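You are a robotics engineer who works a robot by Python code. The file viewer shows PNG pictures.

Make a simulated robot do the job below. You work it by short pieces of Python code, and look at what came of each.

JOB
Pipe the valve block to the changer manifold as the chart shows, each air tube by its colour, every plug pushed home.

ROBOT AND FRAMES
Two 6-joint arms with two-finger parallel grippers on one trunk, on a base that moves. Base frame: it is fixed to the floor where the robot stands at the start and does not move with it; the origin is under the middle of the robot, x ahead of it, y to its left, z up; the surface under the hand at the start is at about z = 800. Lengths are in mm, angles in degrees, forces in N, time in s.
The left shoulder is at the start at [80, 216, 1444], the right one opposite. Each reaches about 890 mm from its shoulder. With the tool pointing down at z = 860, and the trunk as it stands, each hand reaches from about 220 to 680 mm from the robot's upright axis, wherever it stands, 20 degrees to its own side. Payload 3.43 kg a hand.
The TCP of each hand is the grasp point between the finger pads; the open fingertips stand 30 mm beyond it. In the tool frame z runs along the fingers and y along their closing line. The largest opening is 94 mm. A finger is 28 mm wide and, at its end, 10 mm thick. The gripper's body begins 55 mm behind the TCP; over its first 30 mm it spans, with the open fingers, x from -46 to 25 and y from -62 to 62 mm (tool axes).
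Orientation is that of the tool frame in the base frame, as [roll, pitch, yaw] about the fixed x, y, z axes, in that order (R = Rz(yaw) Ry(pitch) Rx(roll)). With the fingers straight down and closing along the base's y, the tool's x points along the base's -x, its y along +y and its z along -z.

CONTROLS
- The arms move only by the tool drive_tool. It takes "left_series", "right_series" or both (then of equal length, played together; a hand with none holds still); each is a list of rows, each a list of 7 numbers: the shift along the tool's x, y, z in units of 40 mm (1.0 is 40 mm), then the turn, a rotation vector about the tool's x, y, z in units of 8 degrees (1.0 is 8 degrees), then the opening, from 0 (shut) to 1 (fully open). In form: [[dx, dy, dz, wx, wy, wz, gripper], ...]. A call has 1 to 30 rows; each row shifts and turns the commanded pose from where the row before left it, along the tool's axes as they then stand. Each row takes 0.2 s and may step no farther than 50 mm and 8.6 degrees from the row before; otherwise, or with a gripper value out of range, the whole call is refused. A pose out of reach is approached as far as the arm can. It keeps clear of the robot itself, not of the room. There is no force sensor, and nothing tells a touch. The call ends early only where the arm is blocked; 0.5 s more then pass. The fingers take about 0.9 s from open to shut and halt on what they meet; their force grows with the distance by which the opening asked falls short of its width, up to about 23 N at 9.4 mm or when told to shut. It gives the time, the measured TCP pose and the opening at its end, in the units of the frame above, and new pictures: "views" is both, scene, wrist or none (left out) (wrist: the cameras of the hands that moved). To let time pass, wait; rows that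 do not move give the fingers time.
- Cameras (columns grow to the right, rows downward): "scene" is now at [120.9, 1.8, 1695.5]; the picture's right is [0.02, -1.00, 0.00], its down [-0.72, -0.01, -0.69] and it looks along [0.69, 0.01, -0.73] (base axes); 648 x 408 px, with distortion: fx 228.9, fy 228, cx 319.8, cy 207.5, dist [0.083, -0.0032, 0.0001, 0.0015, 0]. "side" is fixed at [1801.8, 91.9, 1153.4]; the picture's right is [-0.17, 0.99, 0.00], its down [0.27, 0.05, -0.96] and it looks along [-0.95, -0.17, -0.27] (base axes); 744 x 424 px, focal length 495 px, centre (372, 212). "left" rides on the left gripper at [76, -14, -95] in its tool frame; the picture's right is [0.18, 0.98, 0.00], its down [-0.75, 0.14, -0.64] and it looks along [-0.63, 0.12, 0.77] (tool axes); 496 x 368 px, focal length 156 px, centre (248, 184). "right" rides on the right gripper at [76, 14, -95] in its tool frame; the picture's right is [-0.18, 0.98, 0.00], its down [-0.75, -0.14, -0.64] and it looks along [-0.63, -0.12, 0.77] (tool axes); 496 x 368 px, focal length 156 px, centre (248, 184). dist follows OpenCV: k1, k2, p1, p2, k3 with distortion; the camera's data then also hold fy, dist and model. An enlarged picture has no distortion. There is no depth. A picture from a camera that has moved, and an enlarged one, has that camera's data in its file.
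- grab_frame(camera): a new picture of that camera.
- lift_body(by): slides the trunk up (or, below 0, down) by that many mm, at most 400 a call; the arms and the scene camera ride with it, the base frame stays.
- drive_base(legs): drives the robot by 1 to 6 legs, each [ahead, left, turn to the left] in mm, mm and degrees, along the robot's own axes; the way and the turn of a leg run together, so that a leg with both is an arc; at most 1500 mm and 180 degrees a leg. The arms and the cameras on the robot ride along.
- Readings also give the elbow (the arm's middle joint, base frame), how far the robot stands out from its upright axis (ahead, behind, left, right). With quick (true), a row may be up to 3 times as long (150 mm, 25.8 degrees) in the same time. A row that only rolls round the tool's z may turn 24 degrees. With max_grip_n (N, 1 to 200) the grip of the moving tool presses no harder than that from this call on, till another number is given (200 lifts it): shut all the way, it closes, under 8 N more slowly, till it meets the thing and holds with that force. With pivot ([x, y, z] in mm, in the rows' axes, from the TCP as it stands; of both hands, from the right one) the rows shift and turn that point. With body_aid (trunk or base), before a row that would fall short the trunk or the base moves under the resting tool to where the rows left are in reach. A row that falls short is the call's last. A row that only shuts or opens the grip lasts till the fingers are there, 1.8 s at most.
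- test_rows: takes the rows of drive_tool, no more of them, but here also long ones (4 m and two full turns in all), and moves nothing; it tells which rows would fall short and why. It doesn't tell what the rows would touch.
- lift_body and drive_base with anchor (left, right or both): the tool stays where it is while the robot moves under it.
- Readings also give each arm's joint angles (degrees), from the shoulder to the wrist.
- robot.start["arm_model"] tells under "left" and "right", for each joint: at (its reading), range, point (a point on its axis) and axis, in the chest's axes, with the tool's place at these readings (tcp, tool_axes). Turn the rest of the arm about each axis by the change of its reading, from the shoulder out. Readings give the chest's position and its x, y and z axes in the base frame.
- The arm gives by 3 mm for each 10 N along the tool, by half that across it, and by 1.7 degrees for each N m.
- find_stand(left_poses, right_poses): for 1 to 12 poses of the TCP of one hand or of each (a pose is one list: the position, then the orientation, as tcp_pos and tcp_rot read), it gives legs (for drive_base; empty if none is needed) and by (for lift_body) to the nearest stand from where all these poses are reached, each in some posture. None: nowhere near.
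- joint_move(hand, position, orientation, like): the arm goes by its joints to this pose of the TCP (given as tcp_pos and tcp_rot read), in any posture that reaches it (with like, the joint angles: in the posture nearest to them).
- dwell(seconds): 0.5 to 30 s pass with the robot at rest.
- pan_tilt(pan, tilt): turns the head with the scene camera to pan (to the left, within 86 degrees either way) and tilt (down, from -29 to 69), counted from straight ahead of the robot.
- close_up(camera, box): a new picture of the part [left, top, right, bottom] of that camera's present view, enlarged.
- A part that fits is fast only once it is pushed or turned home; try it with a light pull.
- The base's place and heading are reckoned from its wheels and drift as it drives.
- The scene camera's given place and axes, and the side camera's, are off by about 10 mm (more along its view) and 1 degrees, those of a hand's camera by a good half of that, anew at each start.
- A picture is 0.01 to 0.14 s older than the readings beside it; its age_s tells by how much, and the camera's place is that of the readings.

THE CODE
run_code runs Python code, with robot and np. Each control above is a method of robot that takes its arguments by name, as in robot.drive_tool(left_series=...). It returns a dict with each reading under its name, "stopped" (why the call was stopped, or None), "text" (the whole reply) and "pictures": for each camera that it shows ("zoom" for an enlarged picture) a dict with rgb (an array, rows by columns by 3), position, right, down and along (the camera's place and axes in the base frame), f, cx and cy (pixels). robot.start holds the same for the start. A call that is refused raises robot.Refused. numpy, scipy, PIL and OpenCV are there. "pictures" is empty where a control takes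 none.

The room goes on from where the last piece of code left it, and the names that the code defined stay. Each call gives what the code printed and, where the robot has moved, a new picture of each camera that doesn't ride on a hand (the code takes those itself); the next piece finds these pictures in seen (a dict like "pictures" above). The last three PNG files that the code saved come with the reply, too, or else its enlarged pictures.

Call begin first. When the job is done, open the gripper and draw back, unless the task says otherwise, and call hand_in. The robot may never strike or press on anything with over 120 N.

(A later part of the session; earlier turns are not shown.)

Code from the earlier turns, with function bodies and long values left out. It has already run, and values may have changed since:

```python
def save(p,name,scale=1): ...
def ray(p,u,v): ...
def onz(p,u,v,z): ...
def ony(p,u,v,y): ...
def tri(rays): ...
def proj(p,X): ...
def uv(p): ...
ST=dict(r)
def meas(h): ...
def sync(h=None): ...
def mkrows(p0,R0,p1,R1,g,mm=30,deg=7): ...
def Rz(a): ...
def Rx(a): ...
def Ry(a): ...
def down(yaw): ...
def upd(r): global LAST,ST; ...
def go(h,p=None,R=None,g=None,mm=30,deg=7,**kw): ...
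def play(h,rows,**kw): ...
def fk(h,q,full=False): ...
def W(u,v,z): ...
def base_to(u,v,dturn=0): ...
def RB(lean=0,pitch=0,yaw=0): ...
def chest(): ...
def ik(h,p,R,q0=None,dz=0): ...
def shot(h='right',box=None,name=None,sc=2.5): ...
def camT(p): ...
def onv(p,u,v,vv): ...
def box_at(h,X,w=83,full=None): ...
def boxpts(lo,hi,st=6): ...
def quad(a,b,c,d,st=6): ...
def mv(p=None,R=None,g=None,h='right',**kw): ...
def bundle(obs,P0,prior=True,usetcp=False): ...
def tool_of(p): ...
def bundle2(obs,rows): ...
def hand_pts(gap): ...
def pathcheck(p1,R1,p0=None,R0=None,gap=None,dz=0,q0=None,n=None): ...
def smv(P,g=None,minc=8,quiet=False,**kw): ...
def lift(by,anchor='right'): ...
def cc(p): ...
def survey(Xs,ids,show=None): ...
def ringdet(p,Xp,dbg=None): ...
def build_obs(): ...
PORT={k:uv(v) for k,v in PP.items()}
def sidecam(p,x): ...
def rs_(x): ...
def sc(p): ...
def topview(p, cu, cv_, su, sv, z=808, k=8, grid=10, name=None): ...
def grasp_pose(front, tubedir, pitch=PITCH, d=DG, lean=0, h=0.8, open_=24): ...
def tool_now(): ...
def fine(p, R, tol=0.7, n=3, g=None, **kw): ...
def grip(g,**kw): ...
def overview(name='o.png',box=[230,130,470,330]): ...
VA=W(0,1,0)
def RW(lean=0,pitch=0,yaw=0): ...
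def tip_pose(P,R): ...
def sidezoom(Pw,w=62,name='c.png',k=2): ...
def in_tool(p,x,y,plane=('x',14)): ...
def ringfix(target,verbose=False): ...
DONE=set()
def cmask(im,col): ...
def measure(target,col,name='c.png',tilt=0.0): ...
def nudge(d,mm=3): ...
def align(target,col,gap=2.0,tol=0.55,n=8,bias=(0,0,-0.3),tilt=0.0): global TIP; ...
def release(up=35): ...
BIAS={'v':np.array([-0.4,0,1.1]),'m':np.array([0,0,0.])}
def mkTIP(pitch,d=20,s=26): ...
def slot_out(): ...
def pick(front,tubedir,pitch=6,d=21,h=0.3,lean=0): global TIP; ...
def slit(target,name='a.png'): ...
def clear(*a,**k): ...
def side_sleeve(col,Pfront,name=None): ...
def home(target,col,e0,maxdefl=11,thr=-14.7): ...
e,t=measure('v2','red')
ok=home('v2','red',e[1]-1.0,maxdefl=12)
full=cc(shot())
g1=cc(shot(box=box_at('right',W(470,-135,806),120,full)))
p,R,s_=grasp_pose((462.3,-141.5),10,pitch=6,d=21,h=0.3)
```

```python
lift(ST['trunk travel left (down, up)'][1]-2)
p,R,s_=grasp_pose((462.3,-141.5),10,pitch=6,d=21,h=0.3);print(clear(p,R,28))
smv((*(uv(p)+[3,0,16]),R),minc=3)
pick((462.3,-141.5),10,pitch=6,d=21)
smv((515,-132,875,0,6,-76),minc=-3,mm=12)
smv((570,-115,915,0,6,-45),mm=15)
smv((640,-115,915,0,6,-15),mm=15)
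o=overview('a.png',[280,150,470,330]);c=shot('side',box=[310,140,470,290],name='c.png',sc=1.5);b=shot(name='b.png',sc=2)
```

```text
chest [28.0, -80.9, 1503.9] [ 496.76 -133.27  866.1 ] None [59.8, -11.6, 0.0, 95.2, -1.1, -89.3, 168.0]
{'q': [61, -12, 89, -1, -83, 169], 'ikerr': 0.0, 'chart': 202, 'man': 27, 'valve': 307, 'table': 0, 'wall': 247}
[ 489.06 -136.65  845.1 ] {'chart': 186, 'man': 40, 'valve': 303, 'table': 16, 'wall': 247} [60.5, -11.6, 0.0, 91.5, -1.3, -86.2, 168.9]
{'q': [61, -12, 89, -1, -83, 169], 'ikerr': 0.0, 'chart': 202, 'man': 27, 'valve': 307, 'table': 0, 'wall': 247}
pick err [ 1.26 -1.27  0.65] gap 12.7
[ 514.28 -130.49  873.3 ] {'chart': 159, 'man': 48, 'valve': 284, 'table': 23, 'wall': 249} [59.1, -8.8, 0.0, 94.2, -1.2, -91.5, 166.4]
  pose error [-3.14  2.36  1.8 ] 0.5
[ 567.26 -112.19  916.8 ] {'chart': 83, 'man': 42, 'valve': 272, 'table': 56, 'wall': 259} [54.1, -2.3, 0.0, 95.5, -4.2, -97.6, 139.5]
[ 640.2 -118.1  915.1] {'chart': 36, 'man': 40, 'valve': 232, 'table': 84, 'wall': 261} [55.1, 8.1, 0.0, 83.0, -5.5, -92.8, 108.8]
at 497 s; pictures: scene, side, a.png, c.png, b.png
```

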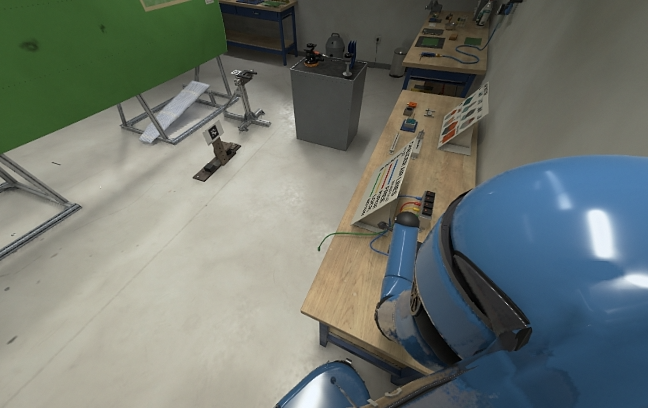

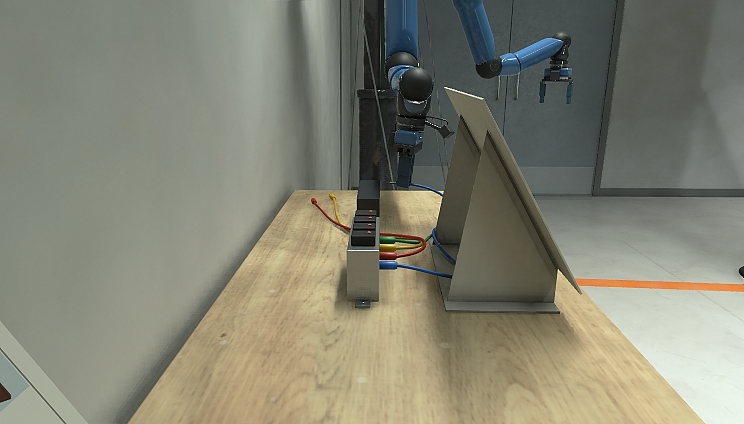

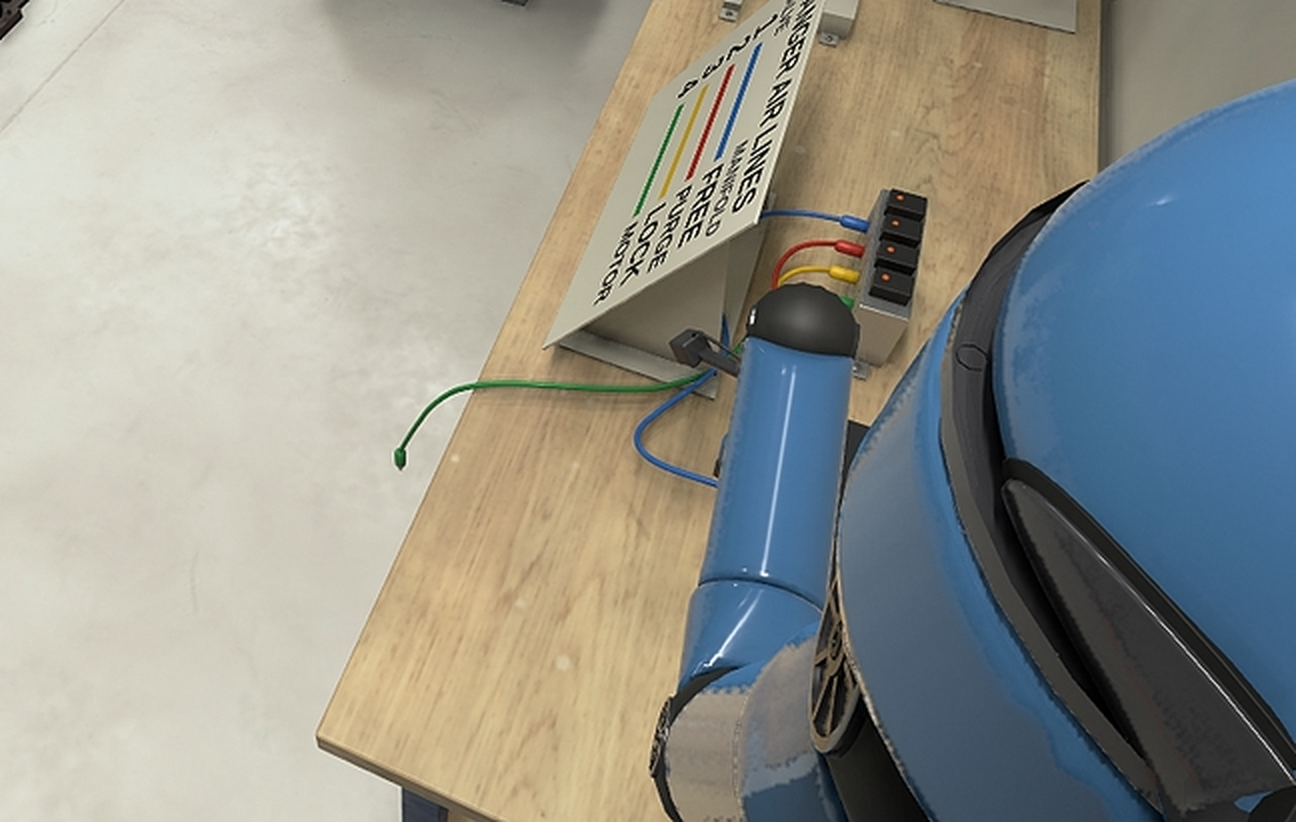

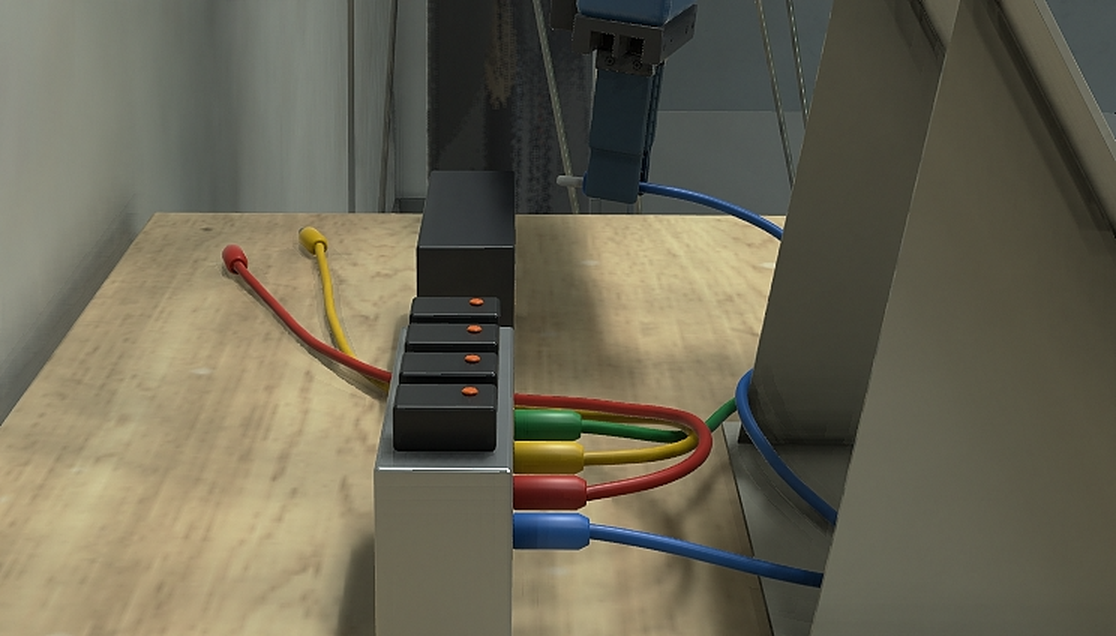

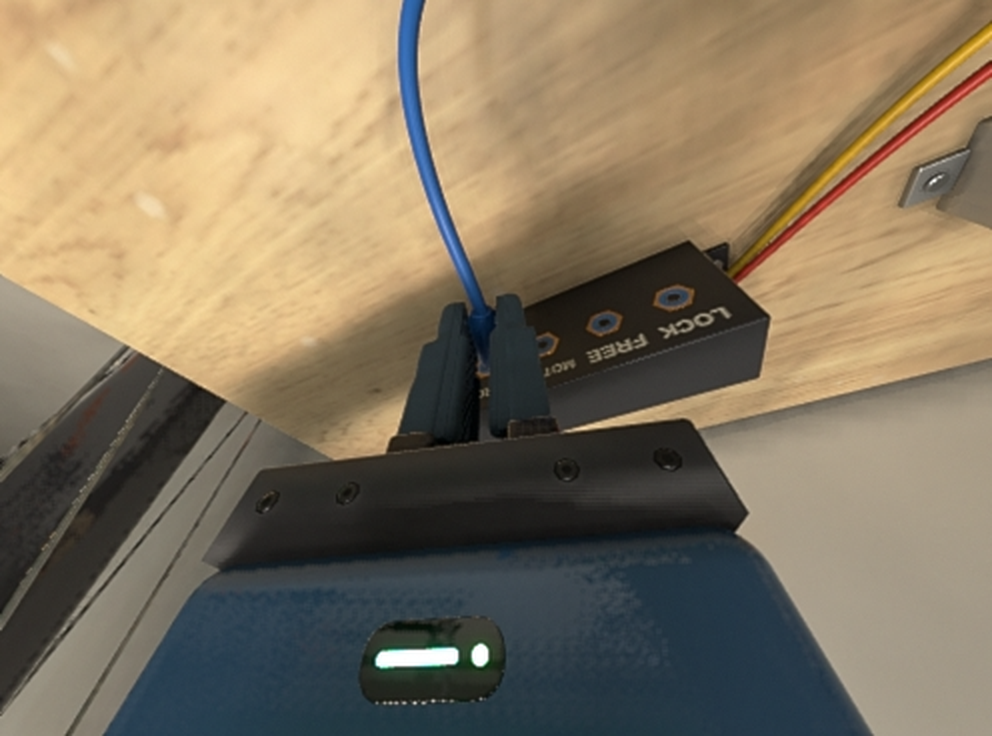

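```python
for lean in (-10,0,10):
    R=RW(lean,6,0)
    for off in (9,-16):
        p=tip_pose(PORT['m2']+[0,off,0],R)
        print(lean,off,uv(p),clear(p,R,13),pathcheck(p,R)[:2])
overview('o.png',[0,0,648,408])
```

```text
-10 9 [ 699.4  -127.7   874.95] {'q': [57, 27, 47, -6, -84, 93], 'ikerr': 0.0, 'chart': 27, 'man': 33, 'valve': 149, 'table': 42, 'wall': 260} ({'chart': 27, 'man': 33, 'valve': 149, 'table': 42, 'wall': 260}, [])
-10 -16 [ 699.4  -152.7   874.95] {'q': [60, 27, 47, -6, -84, 90], 'ikerr': 0.0, 'chart': 49, 'man': 8, 'valve': 146, 'table': 42, 'wall': 252} ({'chart': 36, 'man': 8, 'valve': 146, 'table': 42, 'wall': 252}, [])
0 9 [ 694.98 -127.7   875.34] {'q': [57, 18, 62, -6, -80, 94], 'ikerr': 0.0, 'chart': 35, 'man': 33, 'valve': 165, 'table': 45, 'wall': 260} ({'chart': 31, 'man': 33, 'valve': 165, 'table': 45, 'wall': 260}, [])
0 -16 [ 694.98 -152.7   875.34] {'q': [60, 18, 62, -6, -80, 90], 'ikerr': 0.0, 'chart': 56, 'man': 8, 'valve': 162, 'table': 45, 'wall': 252} ({'chart': 38, 'man': 8, 'valve': 162, 'table': 45, 'wall': 252}, [])
10 9 [ 690.56 -127.7   874.95] {'q': [56, 11, 71, -7, -73, 95], 'ikerr': 0.0, 'chart': 44, 'man': 33, 'valve': 182, 'table': 42, 'wall': 260} ({'chart': 38, 'man': 33, 'valve': 182, 'table': 42, 'wall': 260}, [])
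10 -16 [ 690.56 -152.7   874.95] {'q': [60, 11, 71, -6, -72, 91], 'ikerr': 0.0, 'chart': 61, 'man': 8, 'valve': 179, 'table': 42, 'wall': 252} ({'chart': 46, 'man': 8, 'valve': 179, 'table': 42, 'wall': 252}, [])
at 497 s; pictures: o.png
```

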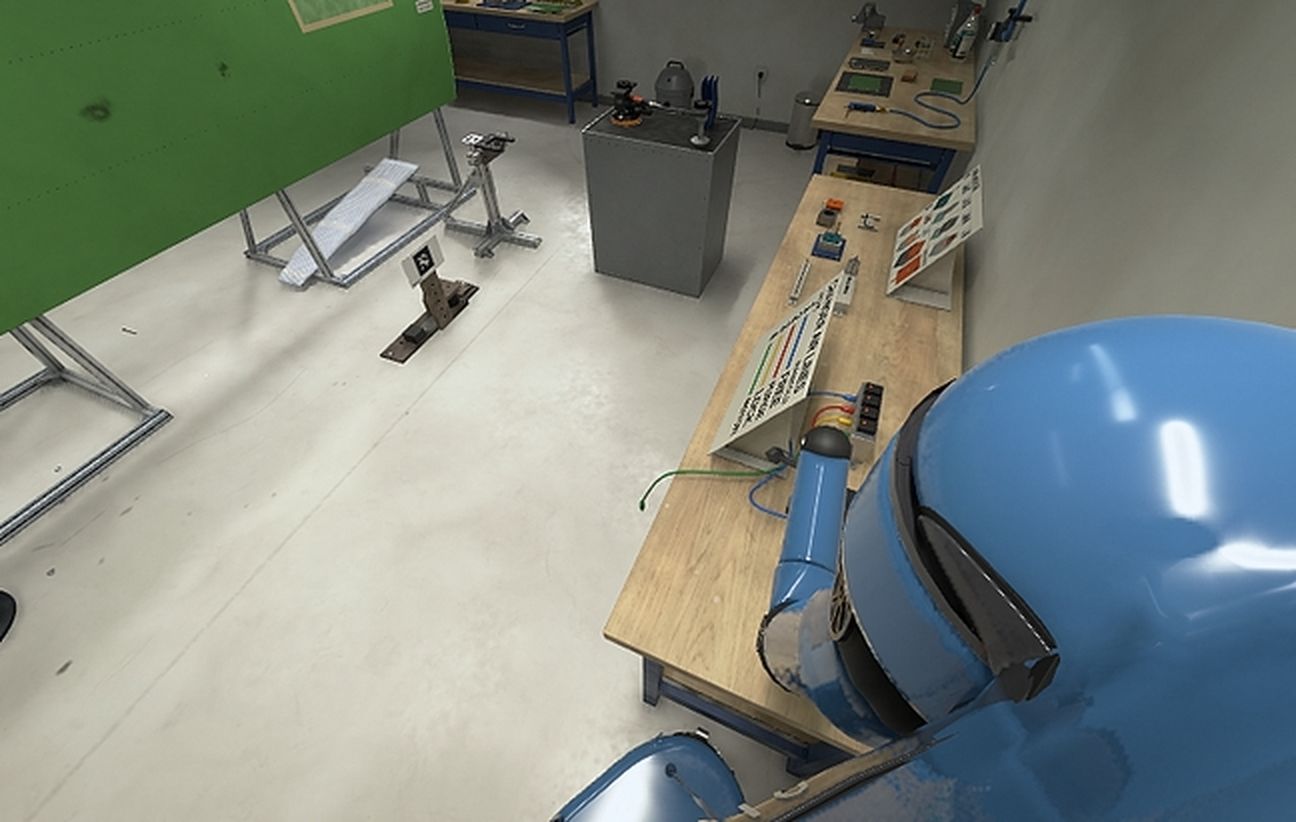

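```python
R=RW(3,6,0); p=tip_pose(PORT['m2']+[0,11,0],R); smv((*uv(p),R),mm=8)
e,t=measure('m2','blue')
shot(name='a.png',sc=2)
```

```text
[ 694.94 -124.65  873.9 ] {'chart': 32, 'man': 35, 'valve': 170, 'table': 44, 'wall': 260} [56.1, 16.2, 0.0, 64.4, -6.4, -78.1, 94.4]
tip-port [ 1.96 15.79  0.15] rings ['m0', 'm3'] ey -0.63 dia 13.0 tip in tool [-34.14   0.16  27.13] tool [ 695.59 -124.77  873.34]
at 500 s; pictures: scene, side, c.png, a.png
```

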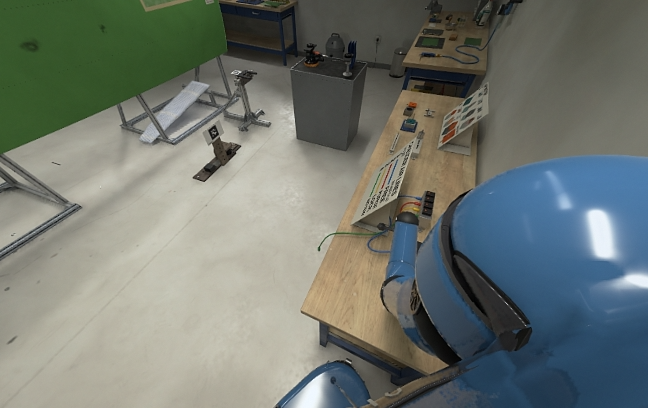

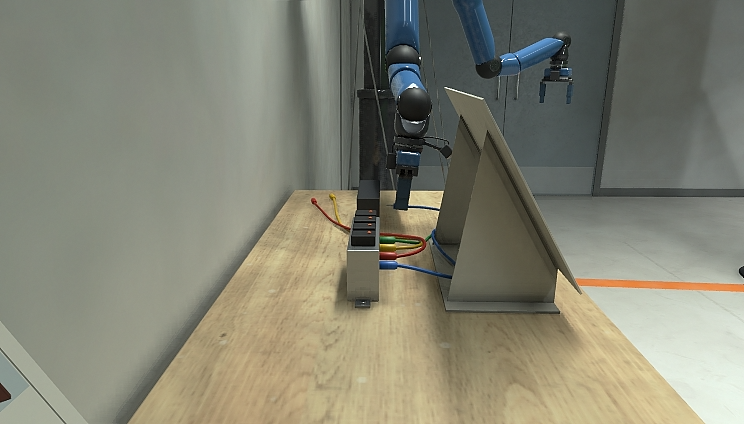

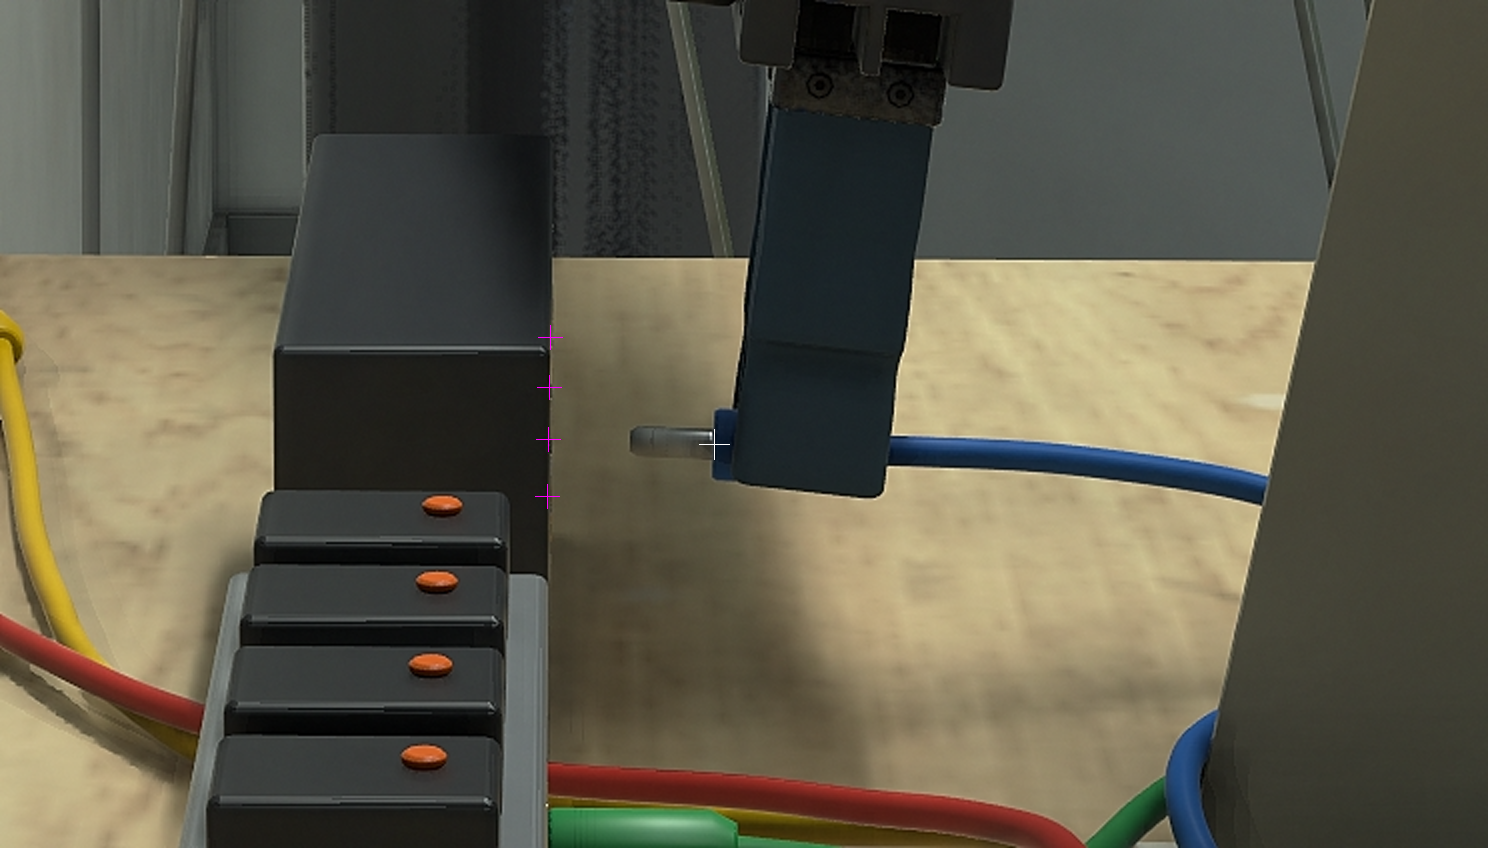

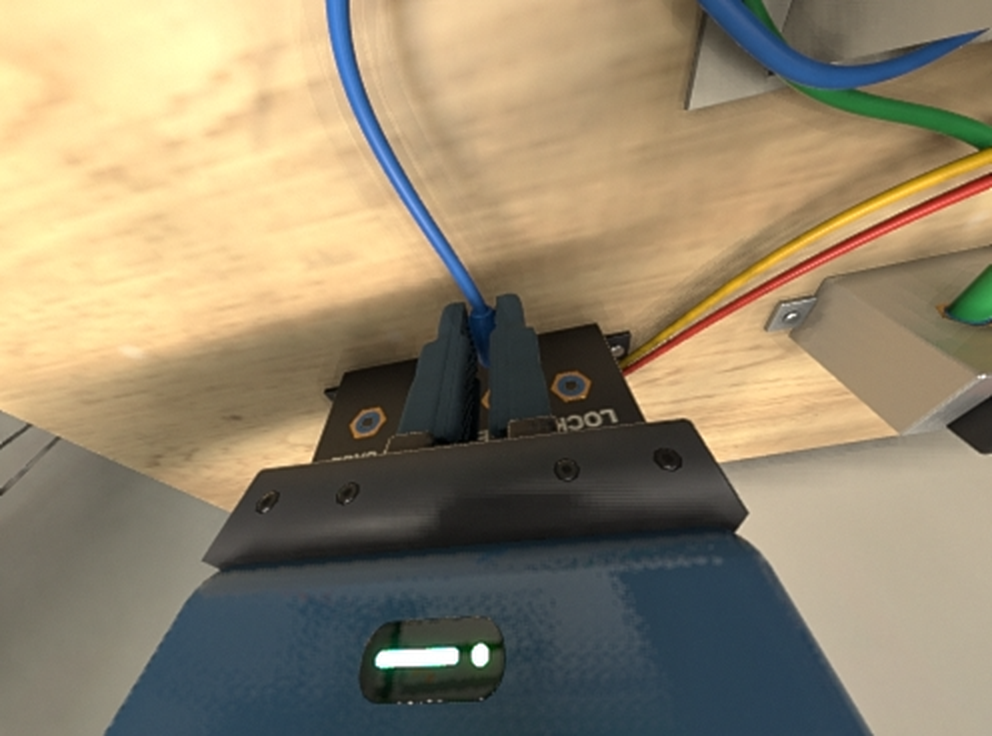

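```python
print(align('m2','blue',gap=2.3,bias=np.array([0,0,0.]),tilt=2))
slit('m2')
```

```text
tip-port [ 1.97 15.79  0.71] rings ['m0', 'm3'] ey -0.62 dia 13.0 tip in tool [-34.2    0.2   26.57] tool [ 695.59 -124.77  873.34]
Traceback (most recent call last):
  File "code84", line 1, in <module>
    print(align('m2','blue',gap=2.3,bias=np.array([0,0,0.]),tilt=2))
          ~~~~~^^^^^^^^^^^^^^^^^^^^^^^^^^^^^^^^^^^^^^^^^^^^^^^^^^^^
  File "code42", line 7, in align
    if np.abs(d).max()>12: raise RuntimeError('far off')
                           ^^^^^^^^^^^^^^^^^^^^^^^^^^^^^
RuntimeError: far off
at 500 s; pictures: c.png
```

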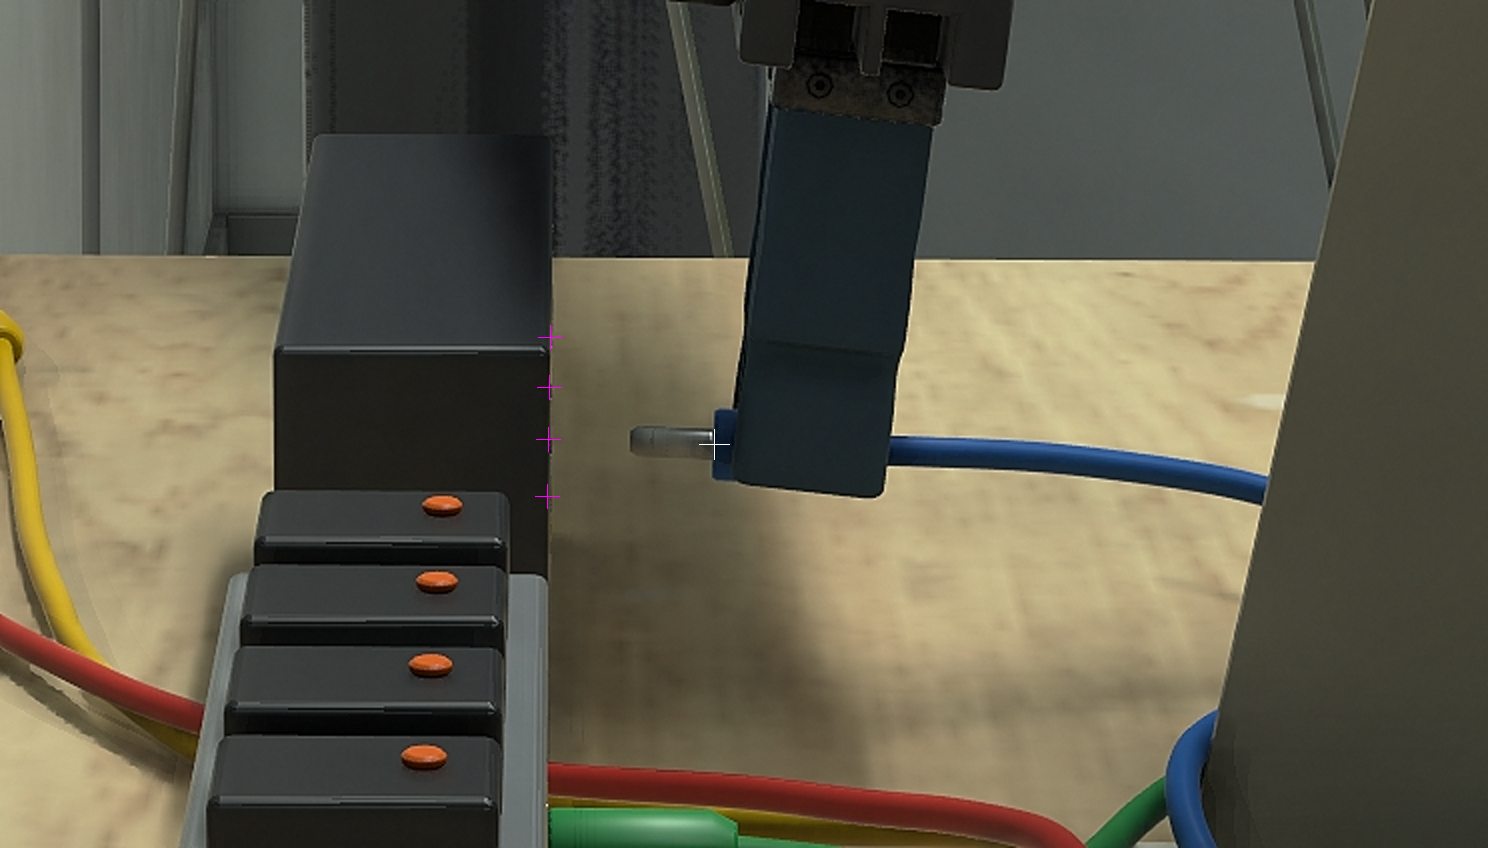

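```python
nudge([-1.5,-8,0])
print(align('m2','blue',gap=2.3,bias=np.array([0,0,0.5]),tilt=2))
slit('m2')
```

```text
tip-port [-0.05  7.02  1.6 ] rings ['m0', 'm3'] ey -0.18 dia 13.0 tip in tool [-33.14   0.64  26.63] tool [ 693.15 -134.58  874.37]
tip-port [0.35 1.74 0.64] rings ['m0', 'm3'] ey 0.19 dia 12.7 tip in tool [-34.14   1.02  27.41] tool [ 693.13 -138.79  874.08]
True
px per mm 16.561156270323174
at 501 s; pictures: scene, side, c.png, a.png
```

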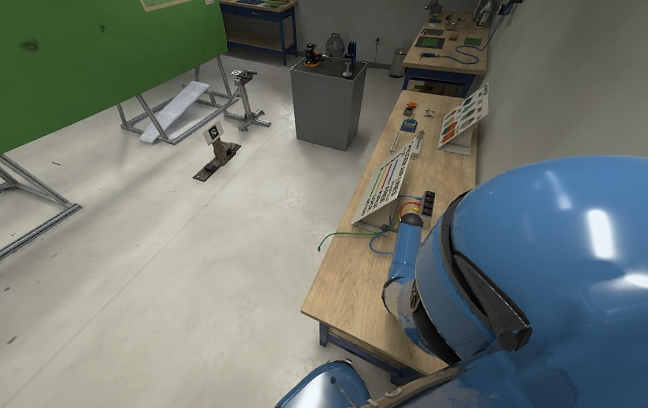

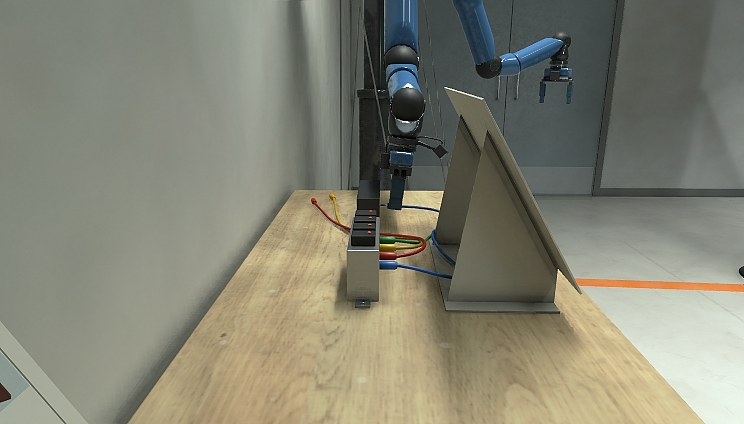

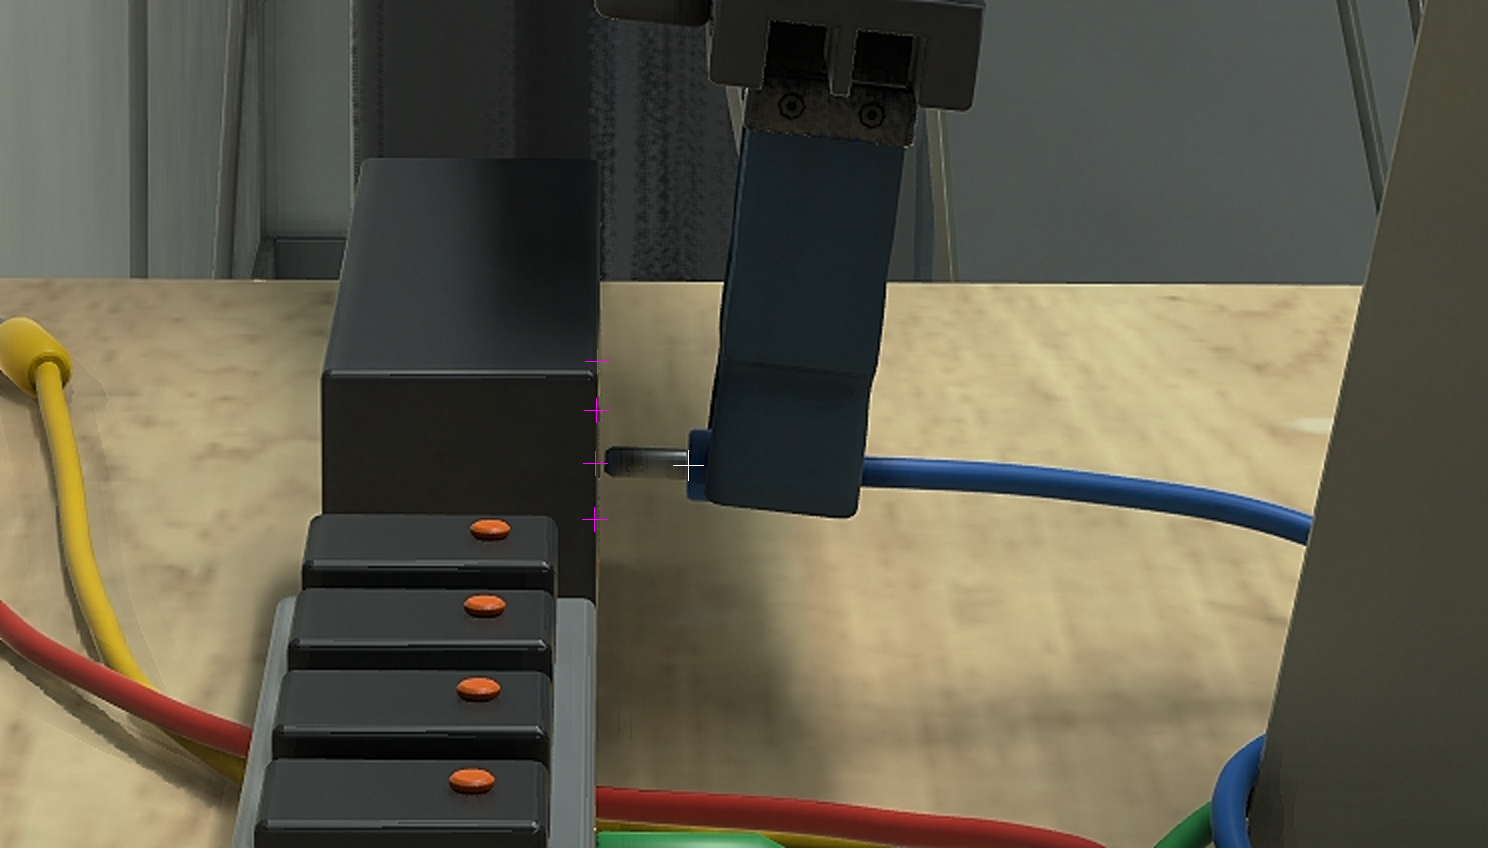

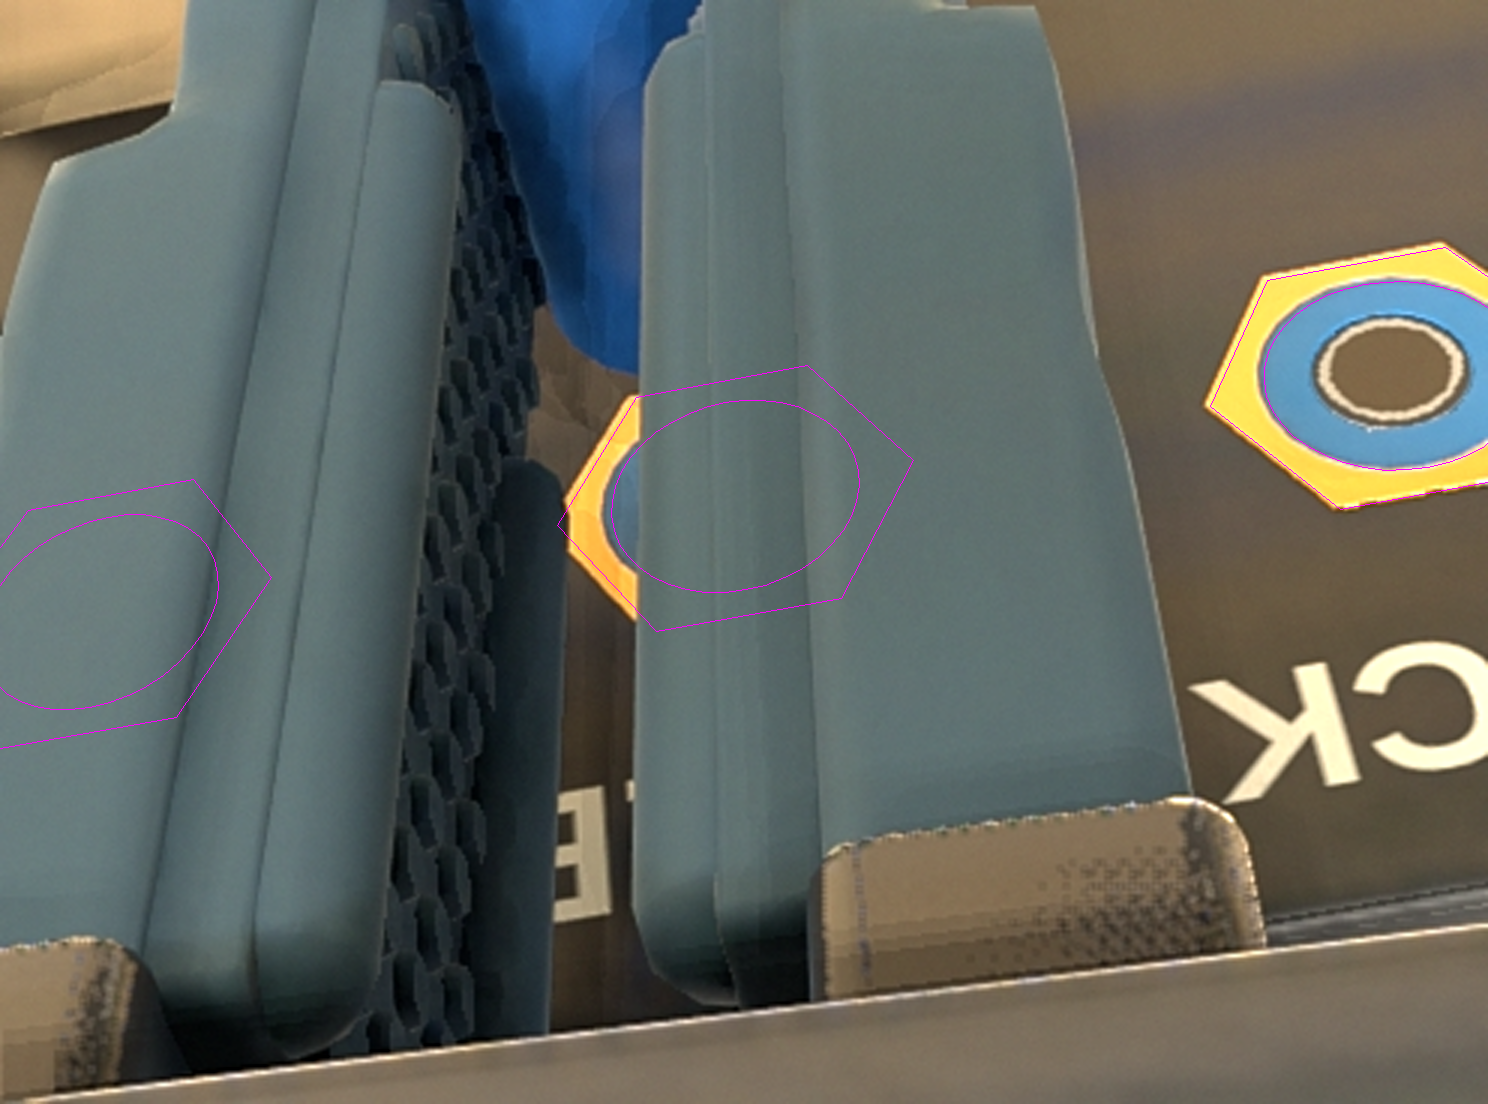

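```python
nudge([0,-6.5,0],mm=1.5)
e,t=measure('m2','blue')
```

```text
tip-port [ 0.2  -3.2  -0.05] rings ['m0', 'm3'] ey -0.3 dia 12.8 tip in tool [-33.54   0.49  27.4 ] tool [ 693.46 -144.34  873.47]
at 503 s; pictures: scene, side, c.png
```

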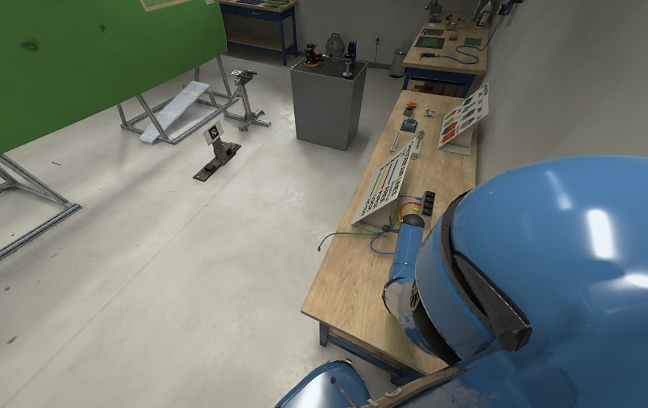

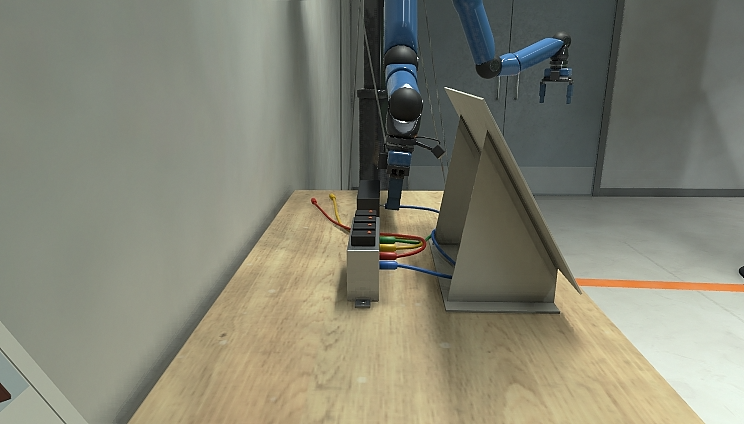

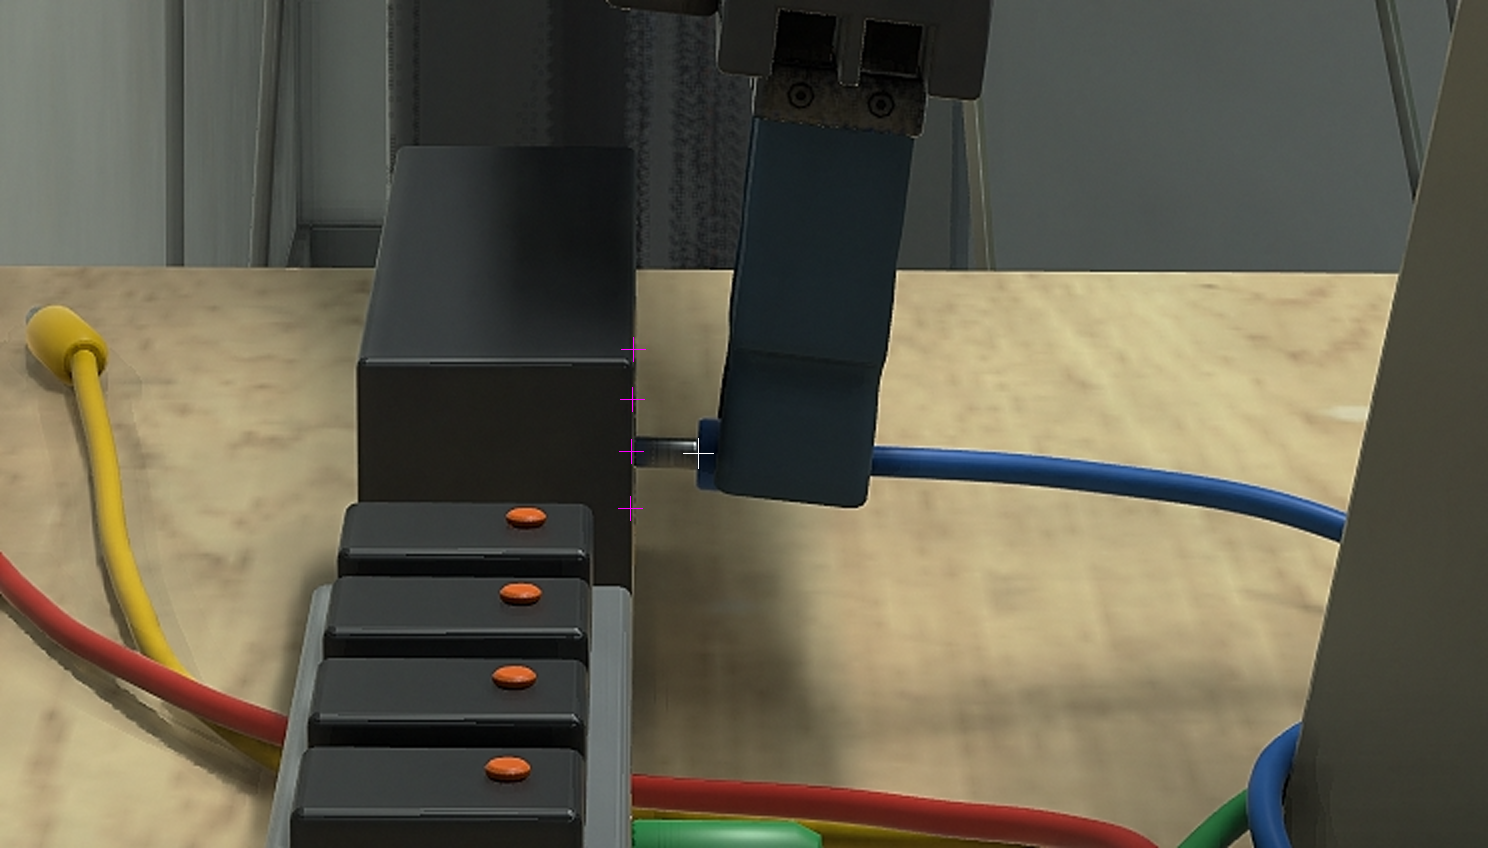

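```python
ok=home('m2','blue',e[1]);print(ok)
```

```text
tip-port [ 0.28 -4.04 -0.17] rings ['m0', 'm3'] ey -0.68 dia 13.0 tip in tool [-32.48   0.13  26.94] tool [ 693.97 -146.33  873.11]
tip-port [ 0.22 -8.43  0.36] rings ['m0', 'm3'] ey -0.19 dia 12.6 tip in tool [-33.44   0.64  27.32] tool [ 693.48 -149.7   873.86]
tip-port [ 0.2  -8.69  0.28] rings ['m0', 'm3'] ey -0.17 dia 12.5 tip in tool [-33.86   0.64  27.21] tool [ 693.4  -149.59  873.66]
tip-port [  0.21 -10.19   0.32] rings ['m0', 'm3'] ey -0.29 dia 12.7 tip in tool [-34.15   0.52  26.19] tool [ 693.55 -151.    872.84]
tip-port [  0.17 -11.25   0.3 ] rings ['m0', 'm3'] ey 0.02 dia 12.7 tip in tool [-33.94   0.82  26.96] tool [ 693.16 -152.3   873.74]
tip-port [  0.22 -15.07   0.08] rings ['m0', 'm3'] ey -0.59 dia 13.0 tip in tool [-32.97   0.22  27.56] tool [ 693.82 -156.99  874.17]
tip-port [  0.21 -15.06   0.07] rings ['m0', 'm3'] ey -0.62 dia 13.0 tip in tool [-32.94   0.17  27.52] tool [ 693.79 -157.05  874.19]
tip-port [  0.14 -15.09   0.04] rings ['m0', 'm3'] ey -0.16 dia 13.0 tip in tool [-33.59   0.65  26.95] tool [ 693.3  -156.19  873.06]
depth pushed -15.061353346391826 after pull -15.089274075395394
True
at 513 s; pictures: scene, side, c.png
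```

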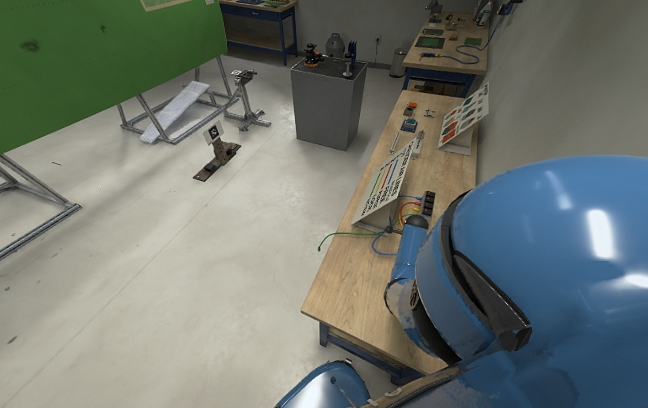

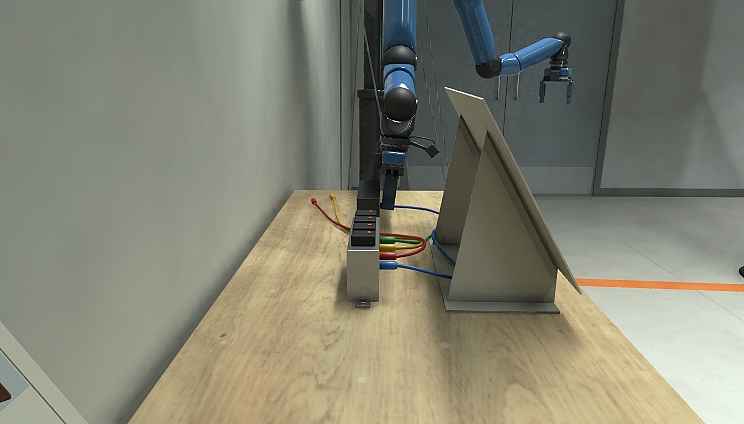

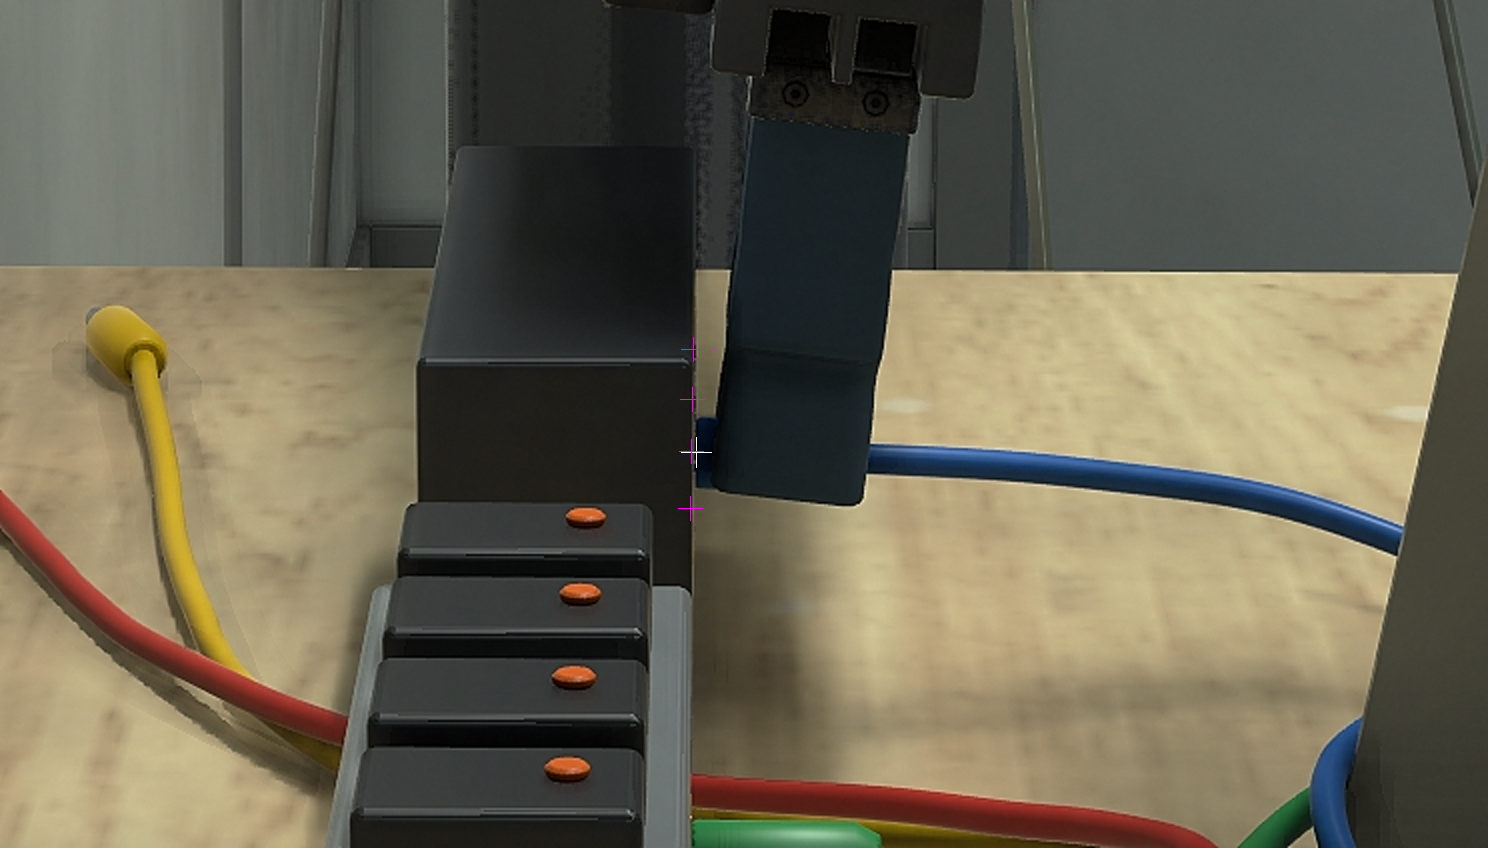

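```python
release();DONE.add('m2');BIAS['m']=np.array([0.2,0,0.3])
smv((660,-140,935,0,6,0))
smv((620,-40,960,0,6,0),g=0.5)
p=cc(shot(name='a.png',sc=2))
overview('o.png',[290,170,450,290])
```

```text
gap 23.7
[ 662.05 -139.95  933.8 ] {'chart': 37, 'man': 17, 'valve': 201, 'table': 91, 'wall': 259} [57.9, 10.3, 0.0, 83.6, -6.3, -94.0, 90.8]
[620.9  -39.27 958.7 ] {'chart': 49, 'man': 52, 'valve': 232, 'table': 109, 'wall': 259} [43.0, 6.0, 0.0, 93.6, -5.7, -101.3, 105.0]
at 517 s; pictures: scene, side, a.png, o.png
```

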